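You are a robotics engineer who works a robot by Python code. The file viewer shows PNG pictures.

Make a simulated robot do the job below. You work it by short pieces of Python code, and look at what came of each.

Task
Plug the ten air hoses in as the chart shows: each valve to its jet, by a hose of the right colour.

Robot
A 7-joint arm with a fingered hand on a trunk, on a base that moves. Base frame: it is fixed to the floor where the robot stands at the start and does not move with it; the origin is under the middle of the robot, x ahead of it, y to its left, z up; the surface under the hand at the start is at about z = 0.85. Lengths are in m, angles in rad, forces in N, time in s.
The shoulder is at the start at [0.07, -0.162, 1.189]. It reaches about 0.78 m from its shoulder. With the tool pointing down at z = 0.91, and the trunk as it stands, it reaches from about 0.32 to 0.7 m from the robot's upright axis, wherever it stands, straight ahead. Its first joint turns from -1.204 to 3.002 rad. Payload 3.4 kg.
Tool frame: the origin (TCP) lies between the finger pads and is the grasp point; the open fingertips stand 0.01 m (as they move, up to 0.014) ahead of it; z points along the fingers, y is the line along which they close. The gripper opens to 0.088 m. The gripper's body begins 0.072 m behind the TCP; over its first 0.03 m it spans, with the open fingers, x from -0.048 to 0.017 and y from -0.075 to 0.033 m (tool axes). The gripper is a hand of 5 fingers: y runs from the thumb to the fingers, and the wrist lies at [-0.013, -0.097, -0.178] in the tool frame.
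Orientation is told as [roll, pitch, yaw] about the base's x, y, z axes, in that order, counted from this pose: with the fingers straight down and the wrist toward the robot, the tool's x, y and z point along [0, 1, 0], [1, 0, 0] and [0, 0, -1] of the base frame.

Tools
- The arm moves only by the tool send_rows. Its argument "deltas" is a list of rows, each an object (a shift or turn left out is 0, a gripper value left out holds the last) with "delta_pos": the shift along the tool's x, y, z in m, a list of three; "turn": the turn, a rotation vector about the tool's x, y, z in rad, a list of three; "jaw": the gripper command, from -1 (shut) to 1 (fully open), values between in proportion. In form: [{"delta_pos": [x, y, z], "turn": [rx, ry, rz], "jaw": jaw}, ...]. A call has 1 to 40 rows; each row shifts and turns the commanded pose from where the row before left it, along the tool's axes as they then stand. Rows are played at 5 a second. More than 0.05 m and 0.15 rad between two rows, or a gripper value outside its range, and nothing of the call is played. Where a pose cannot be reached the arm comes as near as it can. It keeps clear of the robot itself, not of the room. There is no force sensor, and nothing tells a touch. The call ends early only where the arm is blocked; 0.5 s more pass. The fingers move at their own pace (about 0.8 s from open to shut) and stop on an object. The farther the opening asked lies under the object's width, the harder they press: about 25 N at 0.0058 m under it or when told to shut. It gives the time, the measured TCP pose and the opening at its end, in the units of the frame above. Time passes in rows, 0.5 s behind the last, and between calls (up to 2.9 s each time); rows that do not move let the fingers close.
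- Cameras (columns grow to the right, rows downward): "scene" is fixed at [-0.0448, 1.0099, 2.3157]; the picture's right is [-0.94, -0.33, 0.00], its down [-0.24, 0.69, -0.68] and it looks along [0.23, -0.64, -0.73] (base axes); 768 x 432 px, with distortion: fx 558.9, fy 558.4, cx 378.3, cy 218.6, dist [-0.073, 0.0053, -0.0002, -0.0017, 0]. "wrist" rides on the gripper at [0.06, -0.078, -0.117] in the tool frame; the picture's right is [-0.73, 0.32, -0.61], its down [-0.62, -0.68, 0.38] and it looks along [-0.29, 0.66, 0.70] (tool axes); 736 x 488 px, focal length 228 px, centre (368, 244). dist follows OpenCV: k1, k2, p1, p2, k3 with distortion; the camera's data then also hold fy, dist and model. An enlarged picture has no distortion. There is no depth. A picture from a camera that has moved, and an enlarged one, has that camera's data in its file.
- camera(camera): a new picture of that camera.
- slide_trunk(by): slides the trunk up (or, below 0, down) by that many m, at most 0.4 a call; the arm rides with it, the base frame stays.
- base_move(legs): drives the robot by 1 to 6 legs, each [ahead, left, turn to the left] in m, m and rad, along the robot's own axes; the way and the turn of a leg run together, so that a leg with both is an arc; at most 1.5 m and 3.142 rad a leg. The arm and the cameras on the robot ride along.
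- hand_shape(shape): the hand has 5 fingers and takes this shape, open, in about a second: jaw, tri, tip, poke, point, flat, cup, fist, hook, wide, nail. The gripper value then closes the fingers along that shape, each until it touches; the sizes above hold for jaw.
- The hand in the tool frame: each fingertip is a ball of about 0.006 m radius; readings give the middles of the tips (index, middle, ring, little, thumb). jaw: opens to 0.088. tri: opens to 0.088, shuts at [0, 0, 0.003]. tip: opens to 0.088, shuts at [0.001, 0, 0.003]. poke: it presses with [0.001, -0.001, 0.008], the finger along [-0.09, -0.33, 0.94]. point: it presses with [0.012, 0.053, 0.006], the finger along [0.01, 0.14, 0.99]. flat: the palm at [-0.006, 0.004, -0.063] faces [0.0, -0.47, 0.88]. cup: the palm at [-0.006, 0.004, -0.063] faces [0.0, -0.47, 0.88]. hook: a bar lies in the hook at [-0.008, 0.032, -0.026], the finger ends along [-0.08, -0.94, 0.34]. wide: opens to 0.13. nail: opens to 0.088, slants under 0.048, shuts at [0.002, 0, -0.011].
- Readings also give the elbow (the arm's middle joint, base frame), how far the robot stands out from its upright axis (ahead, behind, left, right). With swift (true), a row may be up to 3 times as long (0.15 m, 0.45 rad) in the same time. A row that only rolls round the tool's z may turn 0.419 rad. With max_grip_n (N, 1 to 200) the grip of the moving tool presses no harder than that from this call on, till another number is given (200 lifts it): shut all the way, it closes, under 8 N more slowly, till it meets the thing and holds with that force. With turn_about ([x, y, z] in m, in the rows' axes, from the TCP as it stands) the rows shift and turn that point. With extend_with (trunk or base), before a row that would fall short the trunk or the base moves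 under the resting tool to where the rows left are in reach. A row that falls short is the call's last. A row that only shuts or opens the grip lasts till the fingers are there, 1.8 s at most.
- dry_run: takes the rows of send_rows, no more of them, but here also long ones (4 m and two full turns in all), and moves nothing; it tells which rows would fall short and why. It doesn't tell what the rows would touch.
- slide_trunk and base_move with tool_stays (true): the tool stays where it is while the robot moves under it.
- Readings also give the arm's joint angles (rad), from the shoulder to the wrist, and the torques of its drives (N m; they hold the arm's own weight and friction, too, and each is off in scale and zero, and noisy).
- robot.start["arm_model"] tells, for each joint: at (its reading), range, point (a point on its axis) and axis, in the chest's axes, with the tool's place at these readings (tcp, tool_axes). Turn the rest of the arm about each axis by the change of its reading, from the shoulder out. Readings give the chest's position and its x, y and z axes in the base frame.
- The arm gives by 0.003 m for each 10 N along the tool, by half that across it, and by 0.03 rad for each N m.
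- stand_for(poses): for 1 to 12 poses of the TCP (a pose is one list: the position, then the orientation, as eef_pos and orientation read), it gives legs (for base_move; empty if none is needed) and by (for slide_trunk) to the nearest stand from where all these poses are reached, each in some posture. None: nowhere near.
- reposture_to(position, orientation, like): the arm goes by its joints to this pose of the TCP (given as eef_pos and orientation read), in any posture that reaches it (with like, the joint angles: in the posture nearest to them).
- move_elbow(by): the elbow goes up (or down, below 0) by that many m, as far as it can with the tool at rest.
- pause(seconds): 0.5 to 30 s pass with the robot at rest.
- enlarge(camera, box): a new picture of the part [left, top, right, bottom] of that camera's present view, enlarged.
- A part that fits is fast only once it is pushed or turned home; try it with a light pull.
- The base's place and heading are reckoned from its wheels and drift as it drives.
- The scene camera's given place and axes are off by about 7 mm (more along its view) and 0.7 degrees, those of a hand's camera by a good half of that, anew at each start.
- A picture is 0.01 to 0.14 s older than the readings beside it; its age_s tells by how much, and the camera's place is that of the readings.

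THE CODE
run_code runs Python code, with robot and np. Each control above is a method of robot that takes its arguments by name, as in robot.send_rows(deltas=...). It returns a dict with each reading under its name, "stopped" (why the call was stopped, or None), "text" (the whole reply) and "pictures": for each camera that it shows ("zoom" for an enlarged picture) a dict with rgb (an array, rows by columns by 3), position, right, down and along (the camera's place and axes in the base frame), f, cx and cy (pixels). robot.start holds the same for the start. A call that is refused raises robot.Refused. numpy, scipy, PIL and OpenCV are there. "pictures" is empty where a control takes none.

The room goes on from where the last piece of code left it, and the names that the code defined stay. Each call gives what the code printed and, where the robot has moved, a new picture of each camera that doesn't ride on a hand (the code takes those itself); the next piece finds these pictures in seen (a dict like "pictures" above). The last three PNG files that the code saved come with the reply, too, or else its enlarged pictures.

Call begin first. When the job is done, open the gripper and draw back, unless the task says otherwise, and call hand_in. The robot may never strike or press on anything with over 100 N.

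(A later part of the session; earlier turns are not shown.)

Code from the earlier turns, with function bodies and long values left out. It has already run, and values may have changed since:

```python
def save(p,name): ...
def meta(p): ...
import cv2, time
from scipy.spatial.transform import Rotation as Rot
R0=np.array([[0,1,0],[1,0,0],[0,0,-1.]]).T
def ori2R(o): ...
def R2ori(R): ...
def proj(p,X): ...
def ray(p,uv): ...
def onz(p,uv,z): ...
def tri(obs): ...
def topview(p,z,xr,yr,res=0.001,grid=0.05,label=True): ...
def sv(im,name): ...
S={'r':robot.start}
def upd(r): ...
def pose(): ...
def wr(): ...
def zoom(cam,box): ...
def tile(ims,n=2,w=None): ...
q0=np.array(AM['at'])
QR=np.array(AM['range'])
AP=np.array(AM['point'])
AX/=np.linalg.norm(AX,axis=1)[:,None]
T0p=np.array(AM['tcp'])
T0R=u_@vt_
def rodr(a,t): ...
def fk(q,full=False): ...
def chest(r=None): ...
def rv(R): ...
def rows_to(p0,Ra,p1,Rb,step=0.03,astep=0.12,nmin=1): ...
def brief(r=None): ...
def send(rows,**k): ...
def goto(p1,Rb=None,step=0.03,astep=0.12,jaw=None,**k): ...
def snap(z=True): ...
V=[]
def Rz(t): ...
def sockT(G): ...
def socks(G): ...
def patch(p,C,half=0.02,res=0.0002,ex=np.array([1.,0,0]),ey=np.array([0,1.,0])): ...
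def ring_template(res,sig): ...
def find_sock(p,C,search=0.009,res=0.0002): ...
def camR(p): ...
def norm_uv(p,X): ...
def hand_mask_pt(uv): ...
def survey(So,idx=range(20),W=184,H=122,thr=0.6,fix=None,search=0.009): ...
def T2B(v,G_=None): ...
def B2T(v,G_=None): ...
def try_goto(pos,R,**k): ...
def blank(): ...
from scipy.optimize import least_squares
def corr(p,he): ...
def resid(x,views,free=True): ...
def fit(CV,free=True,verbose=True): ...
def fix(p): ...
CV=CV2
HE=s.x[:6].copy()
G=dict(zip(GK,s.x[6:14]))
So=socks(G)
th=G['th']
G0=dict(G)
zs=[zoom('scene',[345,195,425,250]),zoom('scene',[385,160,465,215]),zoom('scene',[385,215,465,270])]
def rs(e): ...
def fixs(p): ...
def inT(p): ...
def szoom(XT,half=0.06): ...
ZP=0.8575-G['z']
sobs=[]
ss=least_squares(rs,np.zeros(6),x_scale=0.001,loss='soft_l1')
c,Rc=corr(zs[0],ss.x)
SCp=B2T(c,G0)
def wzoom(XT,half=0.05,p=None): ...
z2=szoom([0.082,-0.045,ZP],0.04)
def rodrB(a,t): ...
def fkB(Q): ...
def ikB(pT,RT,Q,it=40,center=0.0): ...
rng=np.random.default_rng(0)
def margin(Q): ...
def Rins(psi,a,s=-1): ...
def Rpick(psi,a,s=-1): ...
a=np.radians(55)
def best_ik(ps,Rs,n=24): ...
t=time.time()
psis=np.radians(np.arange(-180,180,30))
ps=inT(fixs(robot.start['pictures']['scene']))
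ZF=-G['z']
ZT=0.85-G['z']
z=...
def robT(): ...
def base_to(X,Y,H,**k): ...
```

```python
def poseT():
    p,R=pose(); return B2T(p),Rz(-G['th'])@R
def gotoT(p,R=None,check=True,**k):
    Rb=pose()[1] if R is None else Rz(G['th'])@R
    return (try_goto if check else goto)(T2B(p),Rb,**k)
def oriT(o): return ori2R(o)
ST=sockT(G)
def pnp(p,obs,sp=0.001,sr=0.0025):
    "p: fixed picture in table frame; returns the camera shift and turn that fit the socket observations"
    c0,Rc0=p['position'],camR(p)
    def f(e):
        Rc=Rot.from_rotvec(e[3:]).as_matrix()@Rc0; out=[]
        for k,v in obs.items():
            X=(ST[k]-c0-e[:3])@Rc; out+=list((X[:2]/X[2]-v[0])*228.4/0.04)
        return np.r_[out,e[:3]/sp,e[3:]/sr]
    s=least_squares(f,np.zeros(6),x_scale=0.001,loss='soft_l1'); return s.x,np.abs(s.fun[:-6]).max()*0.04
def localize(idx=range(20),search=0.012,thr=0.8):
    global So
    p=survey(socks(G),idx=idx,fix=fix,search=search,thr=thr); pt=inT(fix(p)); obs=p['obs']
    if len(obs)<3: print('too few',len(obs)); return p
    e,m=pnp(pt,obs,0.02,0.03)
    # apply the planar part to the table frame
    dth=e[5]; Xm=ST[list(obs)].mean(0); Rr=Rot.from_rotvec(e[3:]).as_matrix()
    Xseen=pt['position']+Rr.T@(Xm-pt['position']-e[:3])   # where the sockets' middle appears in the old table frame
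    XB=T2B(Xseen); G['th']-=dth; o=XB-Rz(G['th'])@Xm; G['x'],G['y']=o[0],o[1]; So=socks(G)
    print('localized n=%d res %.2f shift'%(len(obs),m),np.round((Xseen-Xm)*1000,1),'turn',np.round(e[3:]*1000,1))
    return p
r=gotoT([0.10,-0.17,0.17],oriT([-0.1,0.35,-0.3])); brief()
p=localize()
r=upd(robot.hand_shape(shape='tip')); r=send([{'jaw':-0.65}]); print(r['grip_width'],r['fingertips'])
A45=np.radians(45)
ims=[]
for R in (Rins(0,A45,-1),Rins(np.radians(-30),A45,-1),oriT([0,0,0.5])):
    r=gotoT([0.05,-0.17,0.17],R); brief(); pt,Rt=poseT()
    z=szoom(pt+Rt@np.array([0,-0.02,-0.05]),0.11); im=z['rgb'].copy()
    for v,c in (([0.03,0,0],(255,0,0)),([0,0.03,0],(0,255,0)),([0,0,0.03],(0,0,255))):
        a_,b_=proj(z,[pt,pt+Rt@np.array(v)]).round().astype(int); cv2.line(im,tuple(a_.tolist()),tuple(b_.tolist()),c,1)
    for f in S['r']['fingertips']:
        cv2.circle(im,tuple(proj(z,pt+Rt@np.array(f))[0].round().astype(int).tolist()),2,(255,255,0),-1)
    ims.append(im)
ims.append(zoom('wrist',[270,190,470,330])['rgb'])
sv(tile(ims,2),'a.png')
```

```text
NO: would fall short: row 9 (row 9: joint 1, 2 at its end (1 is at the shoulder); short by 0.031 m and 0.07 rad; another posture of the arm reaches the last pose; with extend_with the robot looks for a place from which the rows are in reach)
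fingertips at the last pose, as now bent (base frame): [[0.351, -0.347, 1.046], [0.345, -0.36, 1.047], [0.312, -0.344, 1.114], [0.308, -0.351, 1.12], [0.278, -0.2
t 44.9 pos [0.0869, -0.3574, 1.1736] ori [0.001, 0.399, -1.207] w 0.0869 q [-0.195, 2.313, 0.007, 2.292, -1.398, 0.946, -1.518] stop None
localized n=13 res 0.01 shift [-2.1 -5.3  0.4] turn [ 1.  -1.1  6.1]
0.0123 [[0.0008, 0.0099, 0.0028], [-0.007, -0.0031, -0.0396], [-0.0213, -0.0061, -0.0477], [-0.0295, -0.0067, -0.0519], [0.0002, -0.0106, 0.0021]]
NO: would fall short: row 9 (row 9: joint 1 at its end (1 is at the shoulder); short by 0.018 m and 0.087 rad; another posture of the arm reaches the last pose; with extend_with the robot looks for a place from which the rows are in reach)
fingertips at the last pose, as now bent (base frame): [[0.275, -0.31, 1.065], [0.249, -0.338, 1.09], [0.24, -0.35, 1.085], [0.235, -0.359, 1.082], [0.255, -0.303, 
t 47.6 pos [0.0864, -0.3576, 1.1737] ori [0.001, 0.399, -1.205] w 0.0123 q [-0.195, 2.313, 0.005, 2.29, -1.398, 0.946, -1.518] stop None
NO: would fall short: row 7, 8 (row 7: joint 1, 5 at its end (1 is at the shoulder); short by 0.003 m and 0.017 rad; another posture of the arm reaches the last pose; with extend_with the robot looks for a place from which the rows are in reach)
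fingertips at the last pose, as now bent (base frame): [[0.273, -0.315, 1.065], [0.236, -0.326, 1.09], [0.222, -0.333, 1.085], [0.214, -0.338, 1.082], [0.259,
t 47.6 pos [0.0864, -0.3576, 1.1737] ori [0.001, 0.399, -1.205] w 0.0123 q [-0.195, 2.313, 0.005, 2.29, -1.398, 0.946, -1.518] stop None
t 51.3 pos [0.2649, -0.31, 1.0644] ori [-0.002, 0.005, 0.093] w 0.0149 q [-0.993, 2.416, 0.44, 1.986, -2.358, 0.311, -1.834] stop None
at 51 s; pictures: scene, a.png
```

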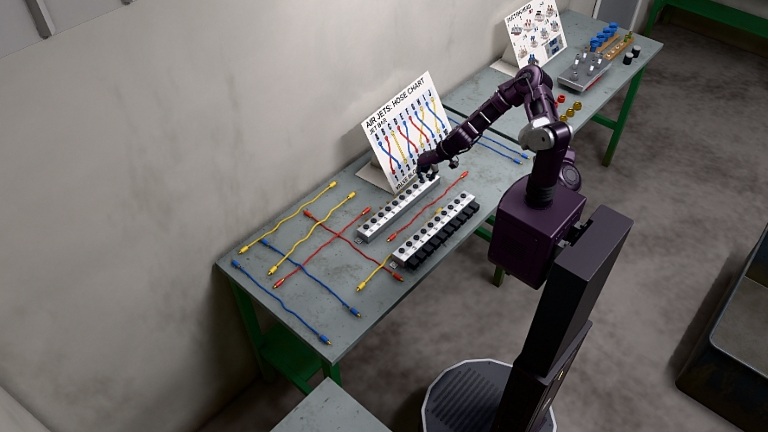

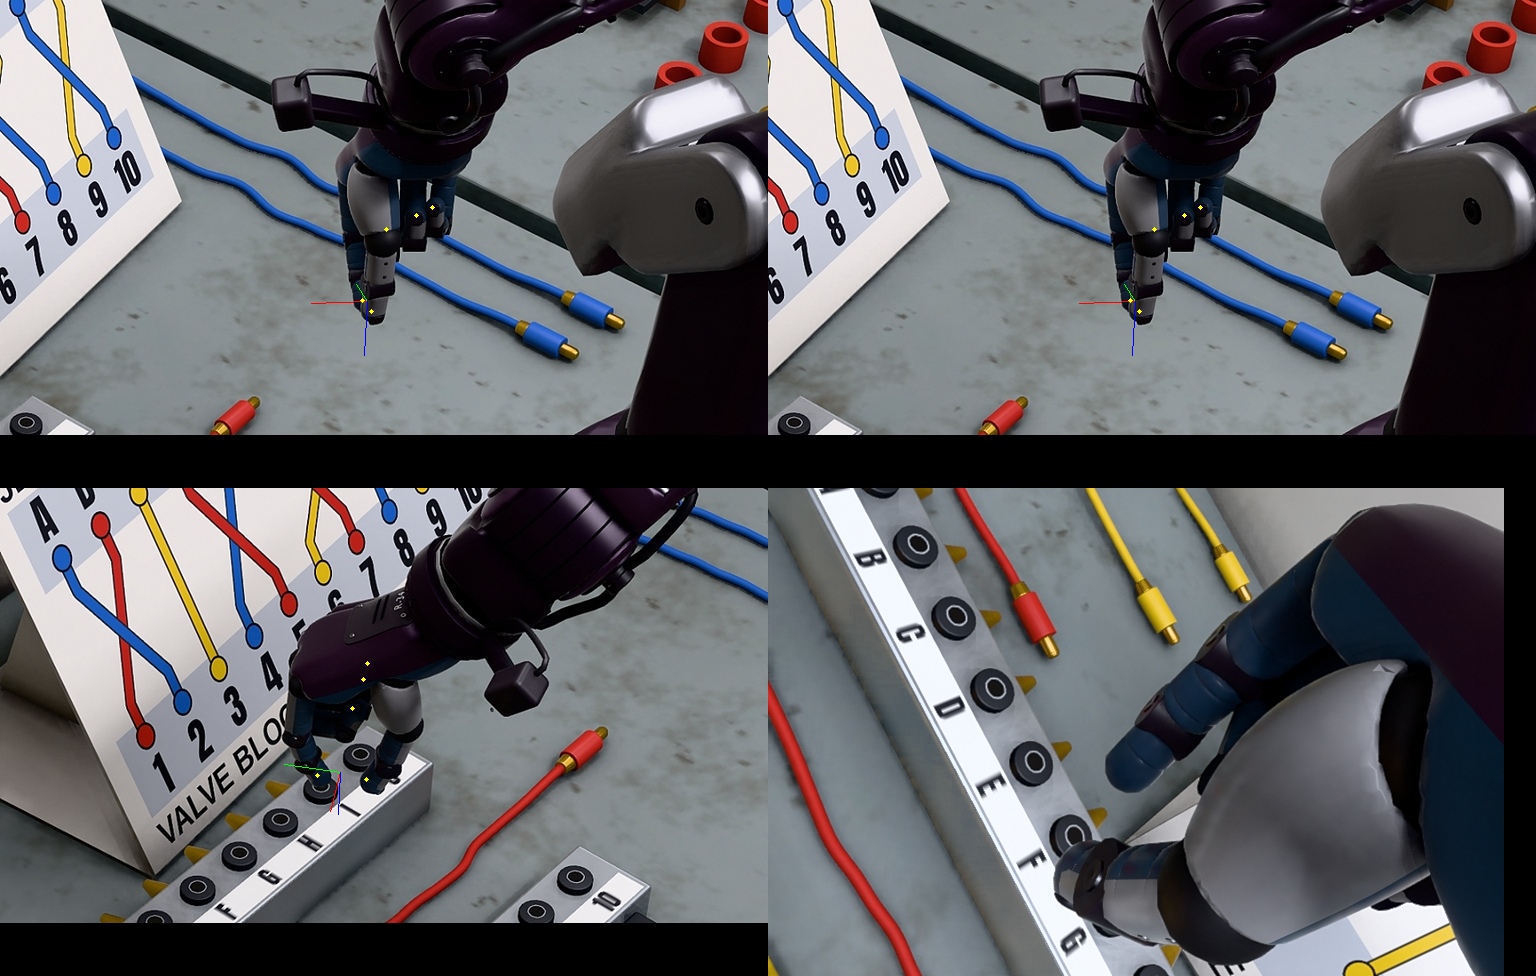

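```python
def toChest(pT,RT,rob=None,cz=None):
    if rob is None:
        cp,cR=chest(); return cR.T@(T2B(pT)-cp),cR.T@Rz(G['th'])@RT
    M=Rz(-rob[2]); return M@(np.array(pT)-np.array([rob[0],rob[1],(cz or chest()[0][2])-G['z']])),M@RT
def bestq(pT,RT,rob=None,cz=None,n=60):
    p,R=toChest(pT,RT,rob,cz); mg,Q=best_ik(p[None],R[None],n); return mg[0],Q[0]
D=np.radians
for nm,pT,RT in [('ins-1 0 v',[0,-0.17,0.013],Rins(0,A45,-1)),('ins-1 -30 j',[0.159,-0.17,0.013],Rins(D(-30),A45,-1)),('ins-1 -60 v',[0.0,-0.17,0.013],Rins(D(-60),A45,-1)),('ins-1 -90 v',[0.0,-0.17,0.013],Rins(D(-90),A45,-1)),
    ('pick-1 0',[0.08,-0.47,ZP],Rpick(0,A45,-1)),('pick-1 90',[0.2,0.0,ZP],Rpick(D(90),A45,-1)),('pick+1 0',[0.08,-0.04,ZP],Rpick(0,D(55),1)),('pick+1 90',[-0.03,-0.0,ZP],Rpick(D(90),D(55),1)),
    ('ins+1 90 v',[0,-0.17,0.013],Rins(D(90),D(55),1)),('ins+1 90 j',[0.159,-0.17,0.013],Rins(D(90),D(55),1)),('ins+1 120 j',[0.159,-0.17,0.013],Rins(D(120),D(55),1))]:
    mg,q=bestq(np.array(pT),RT); print(nm,round(mg,2),q.round(2),'elbow',fk(q,True)[2][3].round(2))
blank()
```

```text
ins-1 0 v 0.86 [ 0.85  1.08 -1.69  1.65  1.27  0.1   0.85] elbow [ 0.2  -0.42 -0.11]
ins-1 -30 j 1.02 [ 0.61  0.68 -1.    1.29  0.29 -0.39  1.78] elbow [ 0.23 -0.33 -0.2 ]
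ins-1 -60 v 0.51 [-0.24  0.11 -0.12  1.98 -0.41 -0.87  1.63] elbow [ 0.02 -0.19 -0.3 ]
ins-1 -90 v -1.0 [-1.15  2.57  0.41  2.13  0.62 -1.41 -1.93] elbow [ 0.32 -0.32  0.08]
pick-1 0 0.77 [ 0.32  0.38  0.1   1.05 -0.38 -0.64 -0.14] elbow [ 0.19 -0.28 -0.26]
pick-1 90 0.42 [ 0.8   0.03 -0.72  0.46 -1.54  0.49  0.81] elbow [ 0.31 -0.15 -0.2 ]
pick+1 0 0.99 [ 0.81  0.59 -1.51  1.34  0.38 -0.3   1.6 ] elbow [ 0.27 -0.31 -0.19]
pick+1 90 0.17 [ 1.08  0.1  -2.07  0.52 -0.45  1.24  1.79] elbow [ 0.34 -0.17 -0.16]
ins+1 90 v 0.69 [ 0.7   1.09 -1.61  1.82  1.88  0.25 -2.05] elbow [ 0.18 -0.42 -0.13]
ins+1 90 j 1.13 [ 0.79  0.73 -1.3   1.17 -0.54  0.25  0.38] elbow [ 0.25 -0.34 -0.17]
ins+1 120 j -1.0 [ 0.95  0.37 -1.05  0.2  -0.78  1.27 -0.03] elbow [ 0.32 -0.25 -0.16]
at 51 s; pictures: n.png
```

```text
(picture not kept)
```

```python
def inT0(p):
    g=dict(G); G.update(G0); o=inT(p); G.update(g); return o
ps=inT(fixs(robot.start['pictures']['scene']))
print('chart TL',tri([(ps,(361,123)),(inT0(fix(V[1])),(567,159))]))
print('chart TR',tri([(ps,(428,71)),(inT0(fix(V[2])),(657,81))]))
print('chart BL',onz(ps,(395,196),ZT),'BR',onz(ps,(455,138),ZT))
HP=np.array([[0,0.012,0.002,0.007],[0,-0.012,0.002,0.007],[0,0.03,-0.03,0.01],[0,-0.03,-0.03,0.012],[-0.04,0.02,-0.042,0.008],[-0.025,0.022,-0.036,0.008],[-0.04,0.02,-0.08,0.012],[0.008,0.02,-0.08,0.012],[-0.013,-0.04,-0.1,0.035],[-0.013,-0.07,-0.14,0.04],[0.065,-0.085,-0.125,0.024]])
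def clear_pts(P,rad):
    "least clearance of balls (table frame) to table, blocks, chart, wall"
    def box(lo,hi):
        d=np.maximum(np.array(lo)-P,P-np.array(hi)); return np.where((d>0).any(1),np.linalg.norm(np.maximum(d,0),axis=1),d.max(1))-rad
    out={'table':box([-0.105,-2.0,ZT-0.04],[0.45,0.43,ZT]),'valve':box([-0.065,-0.365,ZT],[0.018,0.026,-0.003]),'jet':box([0.124,-0.365,ZT],[0.178,0.026,-0.003]),'wall':0.47-P[:,0]-rad,'ltable':box([-2,0.46,ZT-0.04],[-0.125,1.0,ZT])}
    # chart as leaning slab
    a=np.array([0.21,ZT]);b=np.array(CHTOP);ab=b-a;xz=P[:,[0,2]];t=np.clip((xz-a)@ab/(ab@ab),0,1);d2=np.linalg.norm(xz-a-t[:,None]*ab,axis=1)
    behind=((xz-a)@np.array([ab[1],-ab[0]])>0)&(P[:,2]<b[1]); d2=np.where(behind,0,d2)
    dy=np.maximum(0,np.maximum(P[:,1]-(-0.19),-0.63-P[:,1])); out['chart']=np.hypot(d2,dy)-rad
    return {k:float(v.min()) for k,v in out.items()}
CHTOP=[0.30,0.26]
def armpts(q,rob=None,cz=None,hand=True):
    p,R,P,A=fk(q,True)
    pts=[np.r_[P[1]+(P[3]-P[1])*t,0.055] for t in (0.5,0.75,1)]+[np.r_[P[3]+(P[5]-P[3])*t,0.045] for t in (0.25,0.5,0.75,1)]+[np.r_[P[6],0.04]]
    if hand: pts+=[np.r_[p+R@h[:3],h[3]] for h in HP]
    pts=np.array(pts); rob=robT() if rob is None else rob
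    return pts[:,:3]@Rz(rob[2]).T+np.array([rob[0],rob[1],(cz or chest()[0][2])-G['z']]),pts[:,3]
def path_clear(qa,qb,n=25):
    res={}
    for t in np.linspace(0,1,n):
        c=clear_pts(*armpts(qa+(qb-qa)*t))
        for k,v in c.items(): res[k]=round(min(res.get(k,9),v),3)
    return res
def qnow(): return np.array(S['r']['joint angles'])
def repost(pT,RT,q):
    r=upd(robot.reposture_to(position=T2B(pT).tolist(),orientation=R2ori(Rz(G['th'])@RT).tolist(),like=[float(x) for x in q])); brief(); return r
pT=np.array([0.04,-0.42,0.17]); RT=Rpick(0,A45,-1)
mg,q=bestq(pT,RT); print(mg,q,path_clear(qnow(),q))
blank()
```

```text
chart TL (array([ 0.359 , -0.1976,  0.2196]), [array([-0.3,  0.2]), array([1. , 0.6])])
chart TR (array([ 0.3887, -0.6105,  0.2196]), [array([0.4, 0. ]), array([-0.2, -1.2])])
chart BL [ 0.2095 -0.2095 -0.0454] BR [ 0.2461 -0.628  -0.0454]
0.17788918497639594 [-0.974   2.3112  0.1797  1.9469  0.4678 -1.0526  1.4115] {'table': 0.206, 'valve': 0.165, 'jet': 0.176, 'wall': 0.321, 'ltable': 0.631, 'chart': 0.135}
at 51 s; pictures: n.png
```

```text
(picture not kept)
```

```python
CHTOP=[0.36,0.22]
pT=np.array([0.05,-0.30,0.20]); RT=oriT([-0.3,-0.2,0.0])
p,R=toChest(pT,RT); Q,err,P=ikB(np.tile(p,(30,1)),np.tile(R,(30,1,1)),np.array([0.6,0.7,-0.8,1.5,0.3,-0.5,0.8])+rng.normal(0,0.4,(30,7)))
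ok=err<1e-3; Q=Q[ok]; q=Q[margin(Q).argmax()]; print(margin(q),q,path_clear(qnow(),q))
print([ (armpts(qnow()+(q-qnow())*t)[0][8]).round(2).tolist() for t in np.linspace(0,1,7)])
```

```text
0.2522910076264019 [-0.8996  2.1645  0.3973  2.1589  0.4365 -0.9662  1.627 ] {'table': 0.206, 'valve': 0.165, 'jet': 0.176, 'wall': 0.343, 'ltable': 0.623, 'chart': 0.222}
[[0.06, -0.16, 0.17], [0.03, -0.11, 0.19], [0.06, -0.09, 0.24], [0.1, -0.12, 0.27], [0.12, -0.18, 0.27], [0.11, -0.25, 0.24], [0.06, -0.3, 0.2]]
at 51 s; pictures: none, as the robot has not moved
```

```python
r=upd(robot.slide_trunk(by=0.06)); brief()
QLOW=np.array([0.6,0.7,-0.8,1.5,0.0,-0.8,0.8])
def lowq(pT,RT,rob=None,cz=None,n=40,seed=QLOW,sd=0.4):
    p,R=toChest(pT,RT,rob,cz); Q,err,P=ikB(np.tile(p,(n,1)),np.tile(R,(n,1,1)),np.clip(seed+rng.normal(0,sd,(n,7)),QR[:,0],QR[:,1]))
    ok=(err<1e-3)&(Q[:,0]>-0.5)&(Q[:,1]<1.8)&(Q[:,5]<0.0)&(np.abs(Q[:,4])<2.2)&(P[:,3,1]<-0.17)
    if not ok.any(): return -1,None
    Q=Q[ok]; q=Q[margin(Q).argmax()]; return margin(q),q
pT=np.array([0.05,-0.30,0.15]); RT=oriT([0,-0.2,0.0])
mg,q=lowq(pT,RT); print(mg,q,path_clear(qnow(),q))
print([ (armpts(qnow()+(q-qnow())*t)[0][8]).round(2).tolist() for t in np.linspace(0,1,7)]); blank()
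```

```text
t 52.6 pos [0.265, -0.3101, 1.1237] ori [0.0, 0.008, 0.094] w 0.0149 q [-0.988, 2.417, 0.436, 1.983, -2.34, 0.307, -1.848] stop None
0.589269870184969 [ 0.9726  1.2678 -1.4941  1.924   0.3164 -0.6891  1.3036] {'table': 0.185, 'valve': 0.144, 'jet': 0.16, 'wall': 0.373, 'ltable': 0.697, 'chart': 0.22}
[[0.06, -0.16, 0.23], [0.06, -0.25, 0.28], [0.07, -0.33, 0.33], [0.06, -0.41, 0.34], [0.06, -0.44, 0.28], [0.06, -0.39, 0.2], [0.06, -0.3, 0.15]]
at 53 s; pictures: scene, n.png
```

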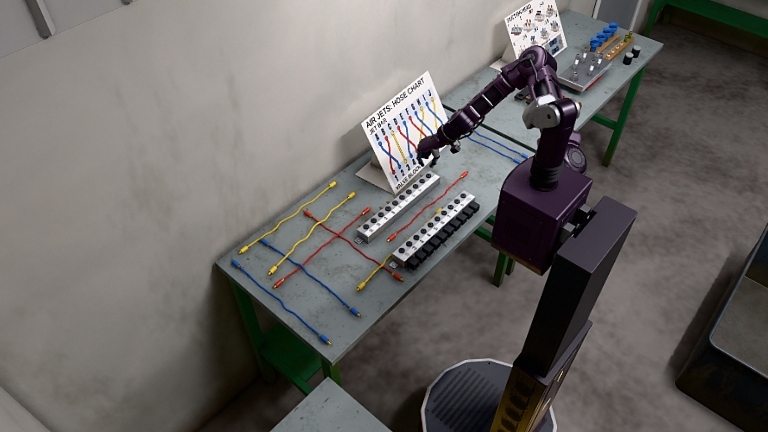

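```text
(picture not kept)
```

```python
repost(pT,RT,q)
def handview(half=0.09,off=(0,-0.01,-0.04)):
    pt,Rt=poseT(); z=szoom(pt+Rt@np.array(off),half); im=z['rgb'].copy()
    for v,c in (([0.03,0,0],(255,0,0)),([0,0.03,0],(0,255,0)),([0,0,0.03],(0,0,255))):
        a_,b_=proj(z,[pt,pt+Rt@np.array(v)]).round().astype(int); cv2.line(im,tuple(a_.tolist()),tuple(b_.tolist()),c,1)
    z['im']=im; z['pose']=(pt,Rt); return z
HV=[]
for R in (Rins(D(0),A45,-1),Rins(D(-45),A45,-1),oriT([0,0,-0.9])):
    r=gotoT([0.05,-0.25,0.10],R); brief(); HV.append(handview())
sv(tile([z['im'] for z in HV],2),'a.png')
```

```text
t 56.5 pos [0.2147, -0.4289, 1.0461] ori [0.001, -0.195, -0.407] w 0.0149 q [0.956, 1.257, -1.478, 1.913, 0.318, -0.691, 1.297] stop None
t 58.5 pos [0.2334, -0.3826, 0.9949] ori [0.786, 0.0, -0.41] w 0.0149 q [1.419, 0.972, -2.45, 1.374, 0.984, 0.476, 1.48] stop None
t 60.4 pos [0.2326, -0.382, 0.9952] ori [0.792, 0.001, -1.19] w 0.0149 q [1.18, 1.072, -2.105, 1.852, 2.794, 0.848, -0.021] stop None
NO: would fall short: row 1, 2, 3, 4, 5, 6, 7 (row 1: joint 3, 5 at its end (1 is at the shoulder); short by 0.001 m and 0.052 rad; another posture of the arm reaches the last pose; with extend_with the robot looks for a place from which the rows are in reach)
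fingertips at the last pose, as now bent (base frame): [[0.238, -0.395, 0.991], [0.227, -0.381, 1.035], [0.213, -0.382, 1.042], [0.204, -0.383,
t 60.4 pos [0.2326, -0.382, 0.9952] ori [0.792, 0.001, -1.19] w 0.0149 q [1.18, 1.072, -2.105, 1.852, 2.794, 0.848, -0.021] stop None
at 60 s; pictures: scene, a.png
```

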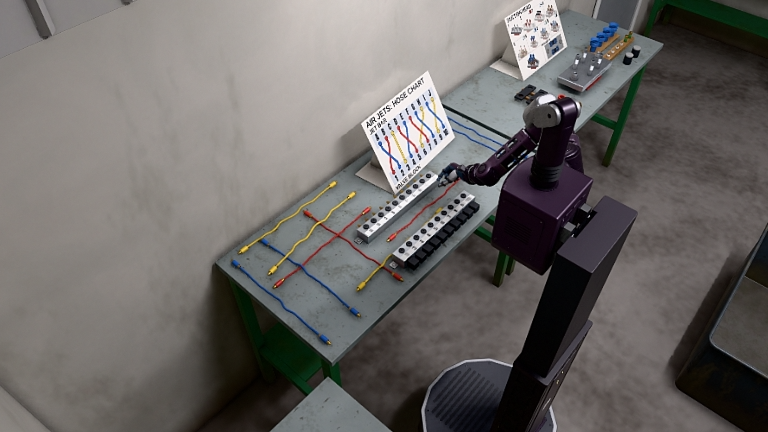

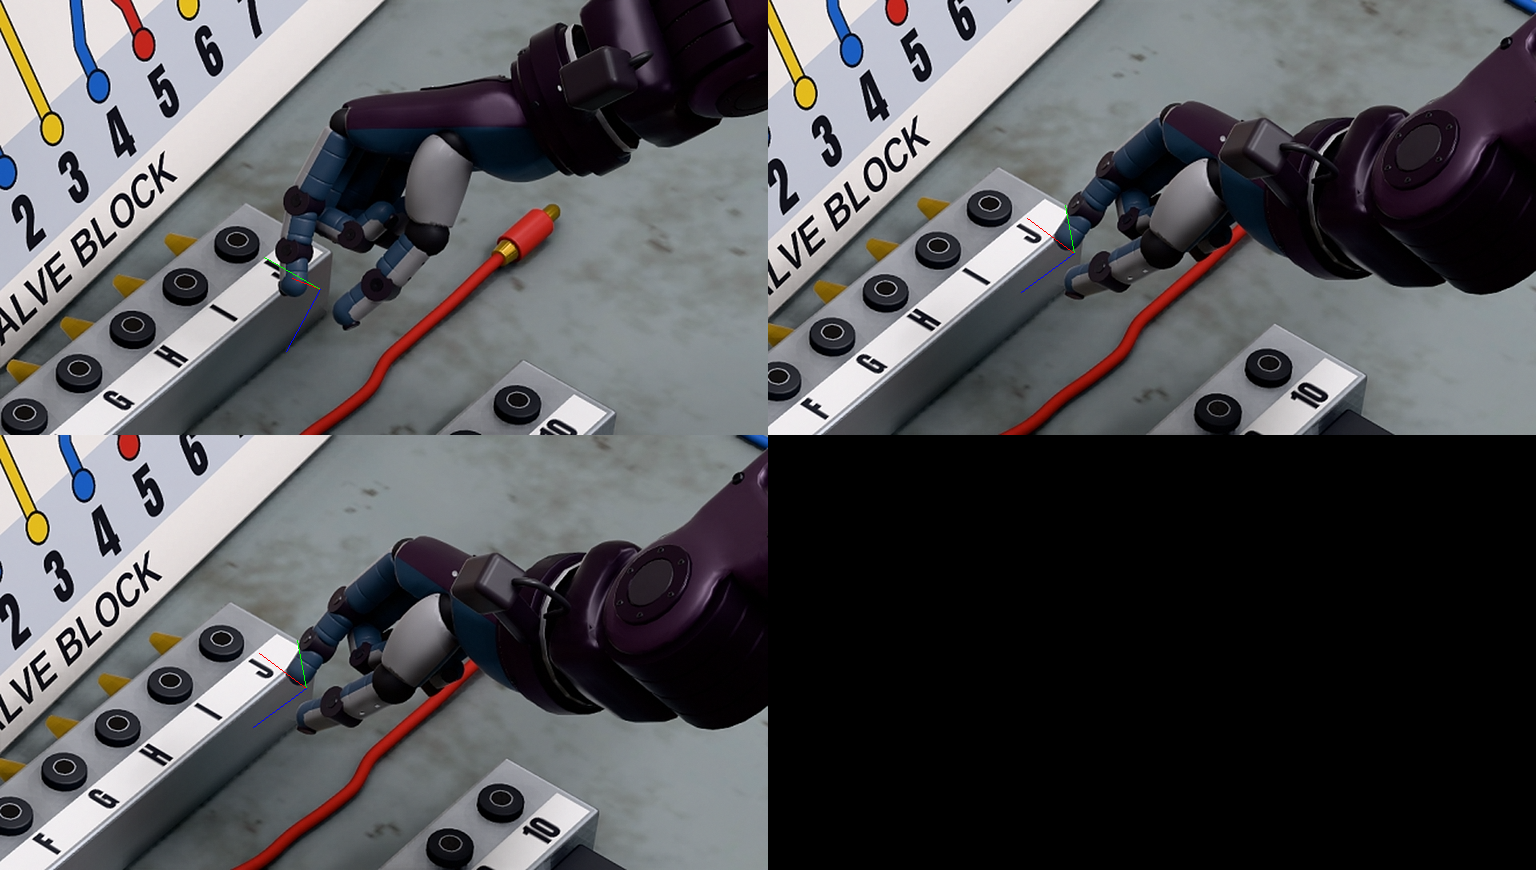

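```python
QMID=QR.mean(1); QH=(QR[:,1]-QR[:,0])/2
def qcost(Q):
    m=np.minimum(Q-QR[:,0],QR[:,1]-Q)
    return (np.exp(-m/0.2)*3).sum(-1)+0.03*((Q-np.array([0.6,0.8,-1.0,1.4,0.2,-0.5,0.8]))**2).sum(-1)
def solveq(pT,RT,qref=None,rob=None,cz=None,n=80,wref=0.05,minclear=0.03):
    qref=qnow() if qref is None else qref
    p,R=toChest(pT,RT,rob,cz)
    seeds=np.r_[qref+rng.normal(0,0.35,(n//2,7)),QLOW+rng.normal(0,0.6,(n//2,7))]
    Q,err,P=ikB(np.tile(p,(n,1)),np.tile(R,(n,1,1)),np.clip(seeds,QR[:,0],QR[:,1]),it=30)
    ok=(err<1e-3)&(Q[:,0]>-0.6)&(Q[:,1]<2.0)&((P[:,3,1]<-0.17)|(P[:,3,0]>0.24))&(P[:,3,2]>p[2]+0.17)
    if not ok.any(): return None,99
    Q=Q[ok]; c=qcost(Q)+wref*((Q-qref)**2).sum(1)
    for j in np.argsort(c)[:6]:
        if min(clear_pts(*armpts(Q[j],rob,cz,hand=False)).values())>minclear: return Q[j],float(qcost(Q[j]))
    return None,99
def tcp_path(qa,qb,n=9):
    rob=robT(); cz=chest()[0][2]-G['z']
    return np.array([fk(qa+(qb-qa)*t)[0]@Rz(rob[2]).T+np.array([rob[0],rob[1],cz]) for t in np.linspace(0,1,n)])
def jgo(pT,RT,minc=0.02,q=None,maxdev=0.08,**k):
    pT=np.array(pT,float)
    if q is None: q,c=solveq(pT,RT,**k)
    if q is None: raise RuntimeError('no posture')
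    pc=path_clear(qnow(),q); tp=tcp_path(qnow(),q); dev=np.linalg.norm(tp-np.linspace(tp[0],tp[-1],len(tp)),axis=1).max()
    print('jgo q',q.round(2),'margin %.2f dev %.3f'%(margin(q),dev),'clear',min(pc.items(),key=lambda kv:kv[1]))
    if min(pc.values())<minc or dev>maxdev: raise RuntimeError('path: %s dev %.3f'%(pc,dev))
    r=upd(robot.reposture_to(position=T2B(pT).tolist(),orientation=R2ori(Rz(G['th'])@RT).tolist(),like=[float(x) for x in q]))
    if r['stopped']: print('STOPPED',r['stopped'])
    return r
def bT():
    p,R=poseT(); r=S['r']; print('t',r['time_s'],'T',p.round(4),'ori',R2ori(R).round(3),'w',r['grip_width'],'q',np.round(r['joint angles'],2),'cz',r['chest position'][2],r['stopped'] or '')
r=jgo([0.05,-0.25,0.16],Rins(D(-30),A45,-1),maxdev=0.15); bT()
r=upd(robot.slide_trunk(by=-0.05))
r=jgo([0.08,-0.46,0.05],Rpick(0,A45,-1),maxdev=0.12); bT()
r=send([{'jaw':-0.3}]); print(r['fingertips'])
p=inT(fix(wr())); save(p,'w.png'); z=wzoom([0.08,-0.47,ZP],0.04,p); sv(tile([z['rgb'],handview()['im']],2),'a.png')
```

```text
jgo q [ 0.13  1.09 -0.52  1.91  0.46 -0.53  1.69] margin 0.60 dev 0.164 clear ('valve', 0.097)
Traceback (most recent call last):
  File "code25", line 32, in <module>
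    r=jgo([0.05,-0.25,0.16],Rins(D(-30),A45,-1),maxdev=0.15); bT()
  File "code25", line 26, in jgo
    if min(pc.values())<minc or dev>maxdev: raise RuntimeError('path: %s dev %.3f'%(pc,dev))
                                            ^^^^^^^^^^^^^^^^^^^^^^^^^^^^^^^^^^^^^^^^^^^^^^^^
RuntimeError: path: {'table': 0.138, 'valve': 0.097, 'jet': 0.115, 'wall': 0.392, 'ltable': 0.613, 'chart': 0.197} dev 0.164
at 60 s; pictures: none, as the robot has not moved
```

```python
r=jgo([0.05,-0.25,0.16],Rins(D(-30),A45,-1),maxdev=0.2); bT()
r=upd(robot.slide_trunk(by=-0.05))
r=jgo([0.08,-0.46,0.05],Rpick(0,A45,-1),maxdev=0.15); bT()
r=send([{'jaw':-0.3}]); print(r['fingertips'])
p=inT(fix(wr())); save(p,'w.png'); z=wzoom([0.08,-0.47,ZP],0.04,p); sv(tile([z['rgb'],handview()['im']],2),'a.png')
```

```text
jgo q [ 0.16  1.12 -0.58  1.91  0.42 -0.52  1.75] margin 0.60 dev 0.160 clear ('valve', 0.097)
t 63.6 T [ 0.0491 -0.2501  0.1618] ori [ 0.787 -0.004 -0.525] w 0.0149 q [ 0.16  1.11 -0.57  1.92  0.41 -0.52  1.75] cz 1.3786 
jgo q [ 0.76  1.01 -1.25  1.39  0.1  -1.    0.71] margin 0.42 dev 0.043 clear ('valve', 0.047)
t 66.6 T [ 0.0805 -0.4608  0.0501] ori [-0.785  0.001 -0.001] w 0.0149 q [ 0.73  1.   -1.19  1.41  0.09 -1.02  0.68] cz 1.3272 
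[[-0.0006, 0.0208, 0.0042], [-0.007, -0.0031, -0.0396], [-0.0213, -0.0061, -0.0477], [-0.0295, -0.0067, -0.0519], [-0.0002, -0.0222, 0.0021]]
at 67 s; pictures: scene, w.png, a.png
```

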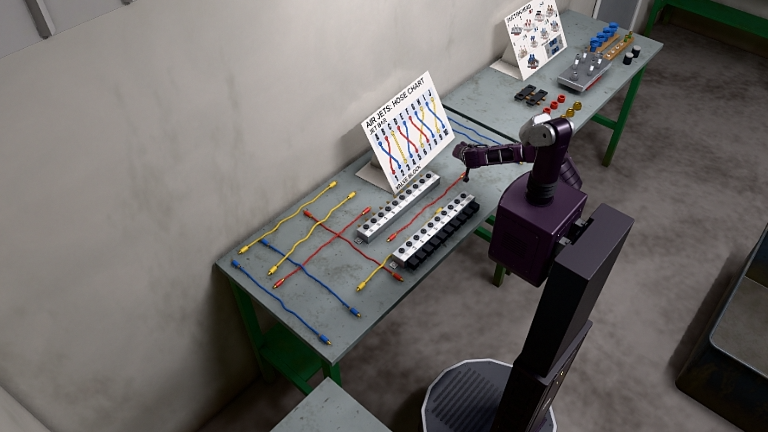

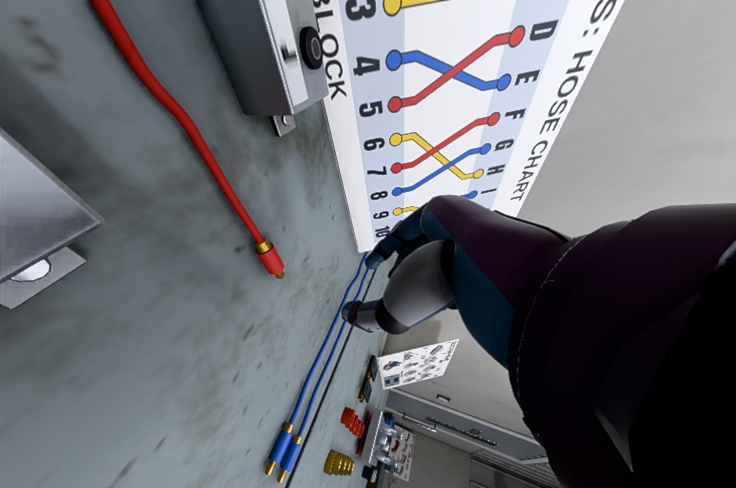

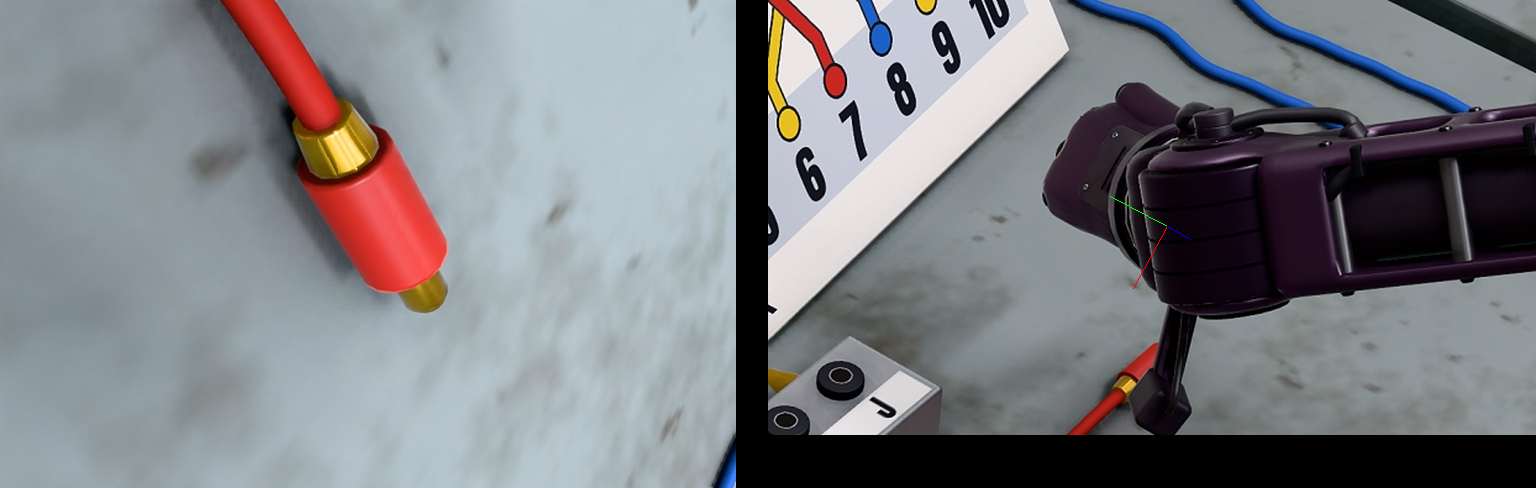

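```python
RB=0.0073
PARTS=[('brass',[(0.013,0.0039),(0.0228,0.0039),(0.025,0.0024)]),('body',[(-0.013,RB-0.0004),(-0.0126,RB),(0.0126,RB),(0.013,RB-0.0004)]),('brass',[(-0.021,0.0043),(-0.013,0.0052)])]
ANG=np.linspace(0,2*np.pi,40,endpoint=False)
def perp(d):
    u=np.cross(d,[0.3,0.5,0.81]); u/=np.linalg.norm(u); return u,np.cross(d,u)
def part_hulls(p,c,d):
    u,v=perp(d); circ=np.outer(np.cos(ANG),u)+np.outer(np.sin(ANG),v); out=[]
    for nm,rings in PARTS:
        X=np.concatenate([c+t*d+r*circ for t,r in rings]); uv=proj(p,X).astype(np.float32)
        out.append(cv2.convexHull(uv)[:,0])
    return out
def sstep(x,a,b): return np.clip((x-a)/(b-a),0,1)
def classes(rgb,col):
    f=cv2.GaussianBlur(rgb.astype(np.float32),(0,0),0.8); R,Gc,B=f[...,0],f[...,1],f[...,2]; mx=f.max(2)+8
    warm=sstep((np.minimum(R,Gc*1.25)-B)/mx,0.15,0.45)*sstep(mx,25,45)*sstep(Gc/(R+1),0.42,0.55)
    if col=='red': body=sstep((R-np.maximum(Gc,B))/mx,0.15,0.45)*sstep(mx,30,55)*(1-sstep(Gc/(R+1),0.52,0.62)*sstep((Gc-B)/mx,0.08,0.2))
    elif col=='blue': body=sstep((B-R)/mx,0.28,0.55)*sstep((B-Gc)/mx,0.14,0.28)*sstep(mx,45,75)
    else: body=warm
    return body,warm
def poly_sdf(H,pts):
    e=np.roll(H,-1,0)-H; L=np.linalg.norm(e,axis=1); k=L>1e-6; e=e[k]/L[k,None]; H=H[k]
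    n=np.c_[e[:,1],-e[:,0]]; n*=np.sign(((H-H.mean(0))*n).sum(1))[:,None]
    return (pts@n.T-(H*n).sum(1)).max(1)
def plug_resid(p,c,d,pts,body,brass,w,col,soft):
    Hs=part_hulls(p,c,d); cov=[np.clip(0.5-poly_sdf(H.astype(float),pts)/soft,0,1) for H in Hs]
    t=(p['position']-c)@d
    front=cov[0] if t>0.013 else (cov[2] if t<-0.013 else 0*cov[0])
    un=np.maximum(np.maximum(cov[0],cov[1]),cov[2])
    r1=(un-np.maximum(body,brass))*w
    if col=='yellow': return r1
    return np.r_[r1,0.7*(cov[1]*(1-front)-body)*w]
def band_pts(p,c,d,width,step,occ=None):
    Hs=part_hulls(p,c,d); m=np.zeros(p['rgb'].shape[:2],np.uint8)
    for H in Hs: cv2.polylines(m,[H.round().astype(np.int32)],True,1,int(2*width+1))
    hose=proj(p,[c-0.0215*d,c-0.05*d]); px=p['f']/np.linalg.norm(c-p['position'])
    mh=np.zeros_like(m); dd=hose[1]-hose[0]; dd/=np.linalg.norm(dd)+1e-9; nn=np.array([-dd[1],dd[0]])*px*0.0036
    cv2.fillConvexPoly(mh,np.array([hose[0]+nn,hose[0]-nn,hose[1]-2*nn,hose[1]+2*nn]).round().astype(np.int32),1); cv2.circle(mh,tuple(hose[0].round().astype(int).tolist()),int(px*0.0036),1,-1)
    m[mh>0]=0
    if occ is not None: m[occ>0]=0
    g=np.zeros_like(m); g[::step,::step]=1; v,u=np.nonzero(m&g); return u,v
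def fit_plug(views,col,par,x0,prior=None,widths=(0.004,0.002,0.0008),occs=None):
    "views: pictures; par(x)->(c,d)"
    x=np.array(x0,float); CL=[classes(p['rgb'],col) for p in views]
    for wd in widths:
        c,d=par(x); data=[]
        for i,(p,(b,br)) in enumerate(zip(views,CL)):
            px=p['f']/np.linalg.norm(c-p['position']); W=max(2,wd*px); st=max(1,int(W/4))
            u,v=band_pts(p,c,d,W,st,None if occs is None else occs[i]); soft=max(2.0,W*0.6)
            bb,brr=(cv2.blur(b,(int(soft)|1,)*2),cv2.blur(br,(int(soft)|1,)*2)) if soft>3 else (b,br)
            data.append((p,np.c_[u,v].astype(float),bb[v,u],brr[v,u],np.sqrt(600/max(len(u),600)),soft))
        def f(x):
            c,d=par(x); r=[plug_resid(p,c,d,pts,b,br,w,col,soft) for p,pts,b,br,w,soft in data]
            if prior: r.append(prior(x))
            return np.concatenate(r)
        s=least_squares(f,x,diff_step=None,x_scale=1.0,method='trf',max_nfev=12,jac=lambda x:numjac(f,x)); x=s.x
    return x,float(np.sqrt(2*s.cost/600/len(views)))
def numjac(f,x,h=0.05):
    r=f(x); return np.array([(f(x+h*e)-r)/h for e in np.eye(len(x))]).T
def draw_plug(p,c,d,im=None,colr=(0,255,0)):
    im=p['rgb'].copy() if im is None else im
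    for H in part_hulls(p,c,d): cv2.polylines(im,[(H*16).round().astype(np.int32)],True,colr,1,cv2.LINE_AA,4)
    return im
ZP=ZT+RB
def par_table(x): return np.array([x[0]*1e-3,x[1]*1e-3,ZP]),np.array([np.cos(x[2]*0.05),np.sin(x[2]*0.05),0])
def blob_on_table(p,col,guess,half=0.04):
    res=0.0004; im=patch(p,np.array([guess[0],guess[1],ZP]),half,res); b,br=classes(im,col)
    m=cv2.morphologyEx((b>0.5).astype(np.uint8),cv2.MORPH_CLOSE,np.ones((5,5),np.uint8)); dt=cv2.distanceTransform(m,cv2.DIST_L2,5)
    n=m.shape[0]//2; ii,jj=np.indices(m.shape); k=np.argmax(dt-0.03*np.hypot(ii-n,jj-n)); mm=(dt>dt.ravel()[k]*0.75).astype(np.uint8)
    nl,lab=cv2.connectedComponents(mm); i,j=np.nonzero(lab==lab.ravel()[k])
    return np.array([guess[0]+(n-i.mean())*res,guess[1]+(n-j.mean())*res])
def find_plug(p,col,guess,head=None):
    xy=blob_on_table(p,col,guess); best=None
    for h in ([head-0.3,head+0.3] if head is not None else np.arange(8)*np.pi/4):
        x,e=fit_plug([p],col,par_table,[xy[0]*1e3,xy[1]*1e3,h/0.05],widths=(0.005,0.0025))
        if best is None or e<best[1]: best=(x,e)
    x,e=fit_plug([p],col,par_table,best[0],widths=(0.002,0.0008)); c,d=par_table(x)
    return c,d,e
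t=time.time(); c,d,e=find_plug(z,'red',[0.08,-0.47],-np.pi/2); print(c,d,e,time.time()-t)
b,br=classes(z['rgb'],'red')
sv(tile([draw_plug(z,c,d),(np.dstack([b,br,0*b])*255).astype(np.uint8)],2),'a.png')
```

```text
[ 0.0844 -0.4666 -0.0381] [ 0.0082 -1.      0.    ] 0.18389541669615522 1.0290629863739014
at 67 s; pictures: a.png
```

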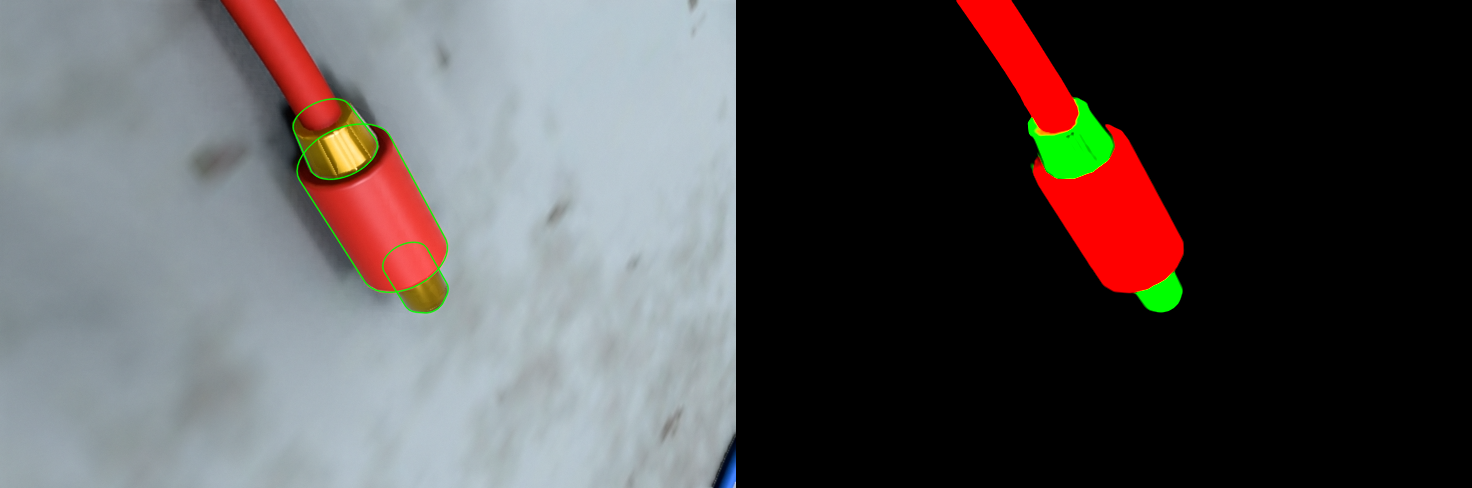

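```python
allv=CV+V
MP=np.mean([p['pose'][1].T@(p['position']-p['pose'][0]) for p in allv],0); MR=Rot.from_matrix([p['pose'][1].T@camR(p) for p in allv]).mean().as_matrix()
print(MP,np.std([p['pose'][1].T@(p['position']-p['pose'][0]) for p in allv],0))
MPc=MP+MR@HE[:3]; MRc=MR@Rot.from_rotvec(HE[3:]).as_matrix(); print(MPc)
def tool_of(p):
    "tool pose from a fixed camera picture, in the picture's frame"
    R=camR(p)@MRc.T; return p['position']-R@MPc,R
def in_tool(p):
    o=dict(p); o.update(position=MPc,right=MRc[:,0],down=MRc[:,1],along=MRc[:,2]); return o
PINCH=np.array([0.0003,0.0,0.0025])
def pickpose(c,d,a,s,back=0.002,dz=0.0):
    psi=np.arctan2(d[1],d[0])+(np.pi/2 if s<0 else -np.pi/2); R=Rpick(psi,a,s)
    return c-back*d+np.array([0,0,dz])-R@PINCH,R
def rel_move(p_from,R_from,p_to,R_to,step=0.01,astep=0.08,jaw=None,**k):
    rows=rows_to(p_from,R_from,p_to,R_to,step,astep)
    if jaw is not None: rows[0]['jaw']=jaw
    return send(rows,**k)
A=D(58)
pg,Rg=pickpose(c,d,A,-1)
q,cst=solveq(pg,Rg); print(q,cst,clear_pts(*armpts(q)))
r=jgo(pg+[0,0,0.025],Rg,minc=0.005); bT()
z=wzoom(c,0.04); c,d,e=find_plug(z,'red',c,-np.pi/2); print(c,d,e,tool_of(z)[0])
sv(tile([draw_plug(z,c,d),handview()['im']],2),'a.png')
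```

```text
[ 0.0591 -0.0776 -0.1163] [0.0009 0.0007 0.0008]
[ 0.0609 -0.0854 -0.1221]
[ 0.6781  0.8731 -1.1854  1.022   0.2071 -0.6078  0.7095] 0.08966239362087323 {'table': 0.002209584382335545, 'valve': 0.015773725990566166, 'jet': 0.049823191272422254, 'wall': 0.34608051406327606, 'ltable': 0.7776245877814366, 'chart': 0.09272034115475422}
jgo q [ 0.71  0.94 -1.22  1.14  0.26 -0.67  0.7 ] margin 0.74 dev 0.003 clear ('table', 0.027)
t 68.3 T [ 0.0831 -0.4637 -0.0115] ori [-0.558  0.002  0.006] w 0.0302 q [ 0.69  0.93 -1.16  1.14  0.25 -0.69  0.67] cz 1.3271 
[ 0.0842 -0.4659 -0.0381] [ 0.0114 -0.9999  0.    ] 0.2651633175082427 [ 0.0835 -0.4639 -0.0118]
at 68 s; pictures: scene, a.png
```

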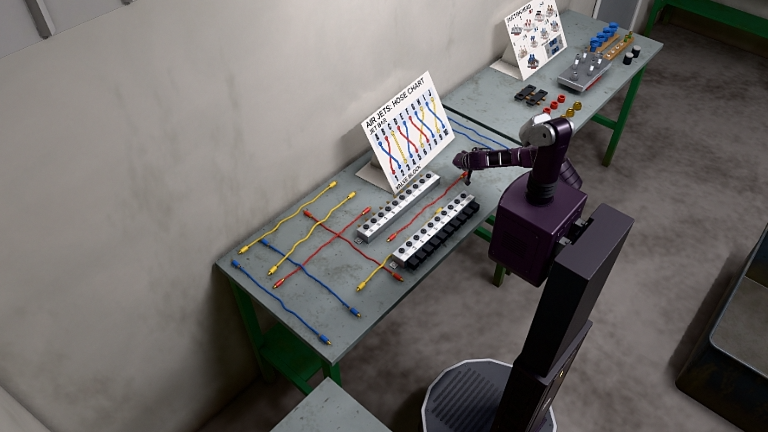

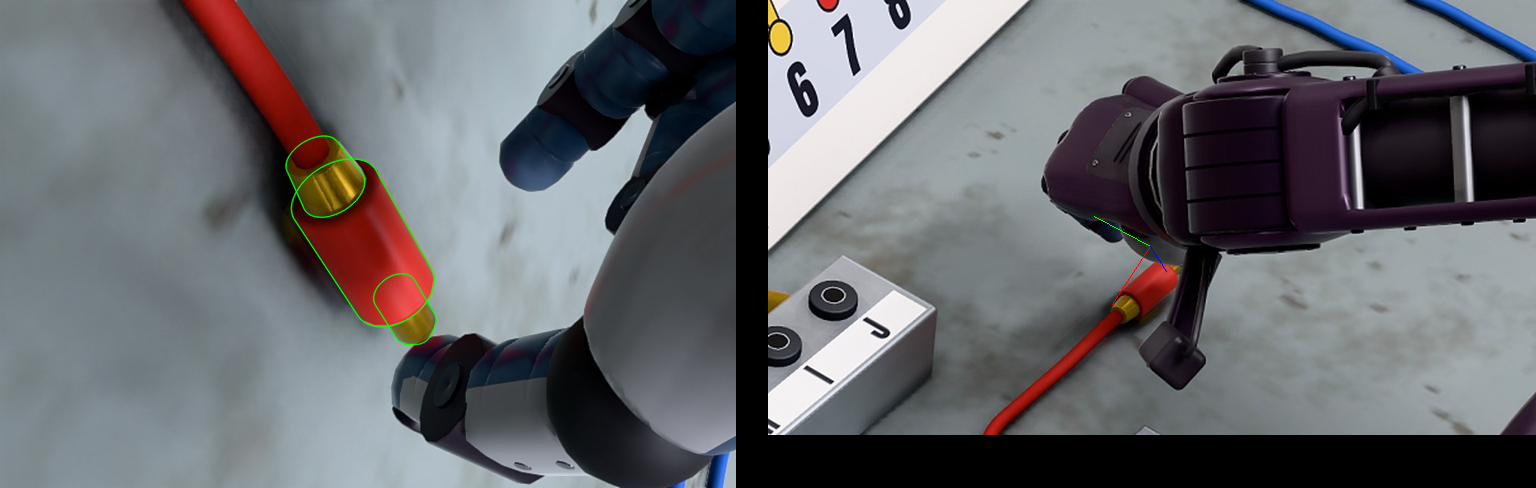

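```python
def draw_tips(p,im,pt=None,Rt=None):
    if pt is None: pt,Rt=tool_of(p)
    for f in np.array(S['r']['fingertips'])[[0,4]]:
        X=pt+Rt@f; uv=proj(p,X)[0]; cv2.circle(im,tuple(uv.round().astype(int).tolist()),int(0.006*p['f']/np.linalg.norm(X-p['position'])),(255,255,0),1,cv2.LINE_AA)
    return im
pg,Rg=pickpose(c,d,A,-1)
r=rel_move(*tool_of(z),pg,Rg,step=0.008); bT(); print(pg,r['fingertips'])
z1=wzoom(c,0.035); print(tool_of(z1)[0]); i1=draw_tips(z1,draw_plug(z1,c,d))
r=send([{'jaw':-1}],max_grip_n=12); bT(); print(r['fingertips'])
z2=wzoom(c,0.035); i2=draw_tips(z2,draw_plug(z2,c,d))
sv(tile([i1,i2],2),'a.png')
```

```text
t 69.7 T [ 0.0852 -0.4626 -0.0344] ori [-0.558  0.001  0.006] w 0.0302 q [ 0.66  0.87 -1.15  1.04  0.2  -0.63  0.69] cz 1.3271 
[ 0.0842 -0.4629 -0.0358] [[-0.0006, 0.0208, 0.0042], [-0.007, -0.0031, -0.0396], [-0.0213, -0.0061, -0.0477], [-0.0295, -0.0067, -0.0519], [-0.0002, -0.0222, 0.0021]]
[ 0.0843 -0.4626 -0.0345]
t 71.2 T [ 0.0854 -0.4623 -0.0343] ori [-0.557 -0.001  0.006] w 0.0104 q [ 0.66  0.87 -1.15  1.04  0.2  -0.63  0.69] cz 1.3272 
[[0.0039, 0.0083, 0.0036], [-0.0073, -0.0029, -0.0438], [-0.0208, -0.0061, -0.0502], [-0.0298, -0.0067, -0.0547], [-0.0021, -0.013, 0.0017]]
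at 71 s; pictures: scene, a.png
```

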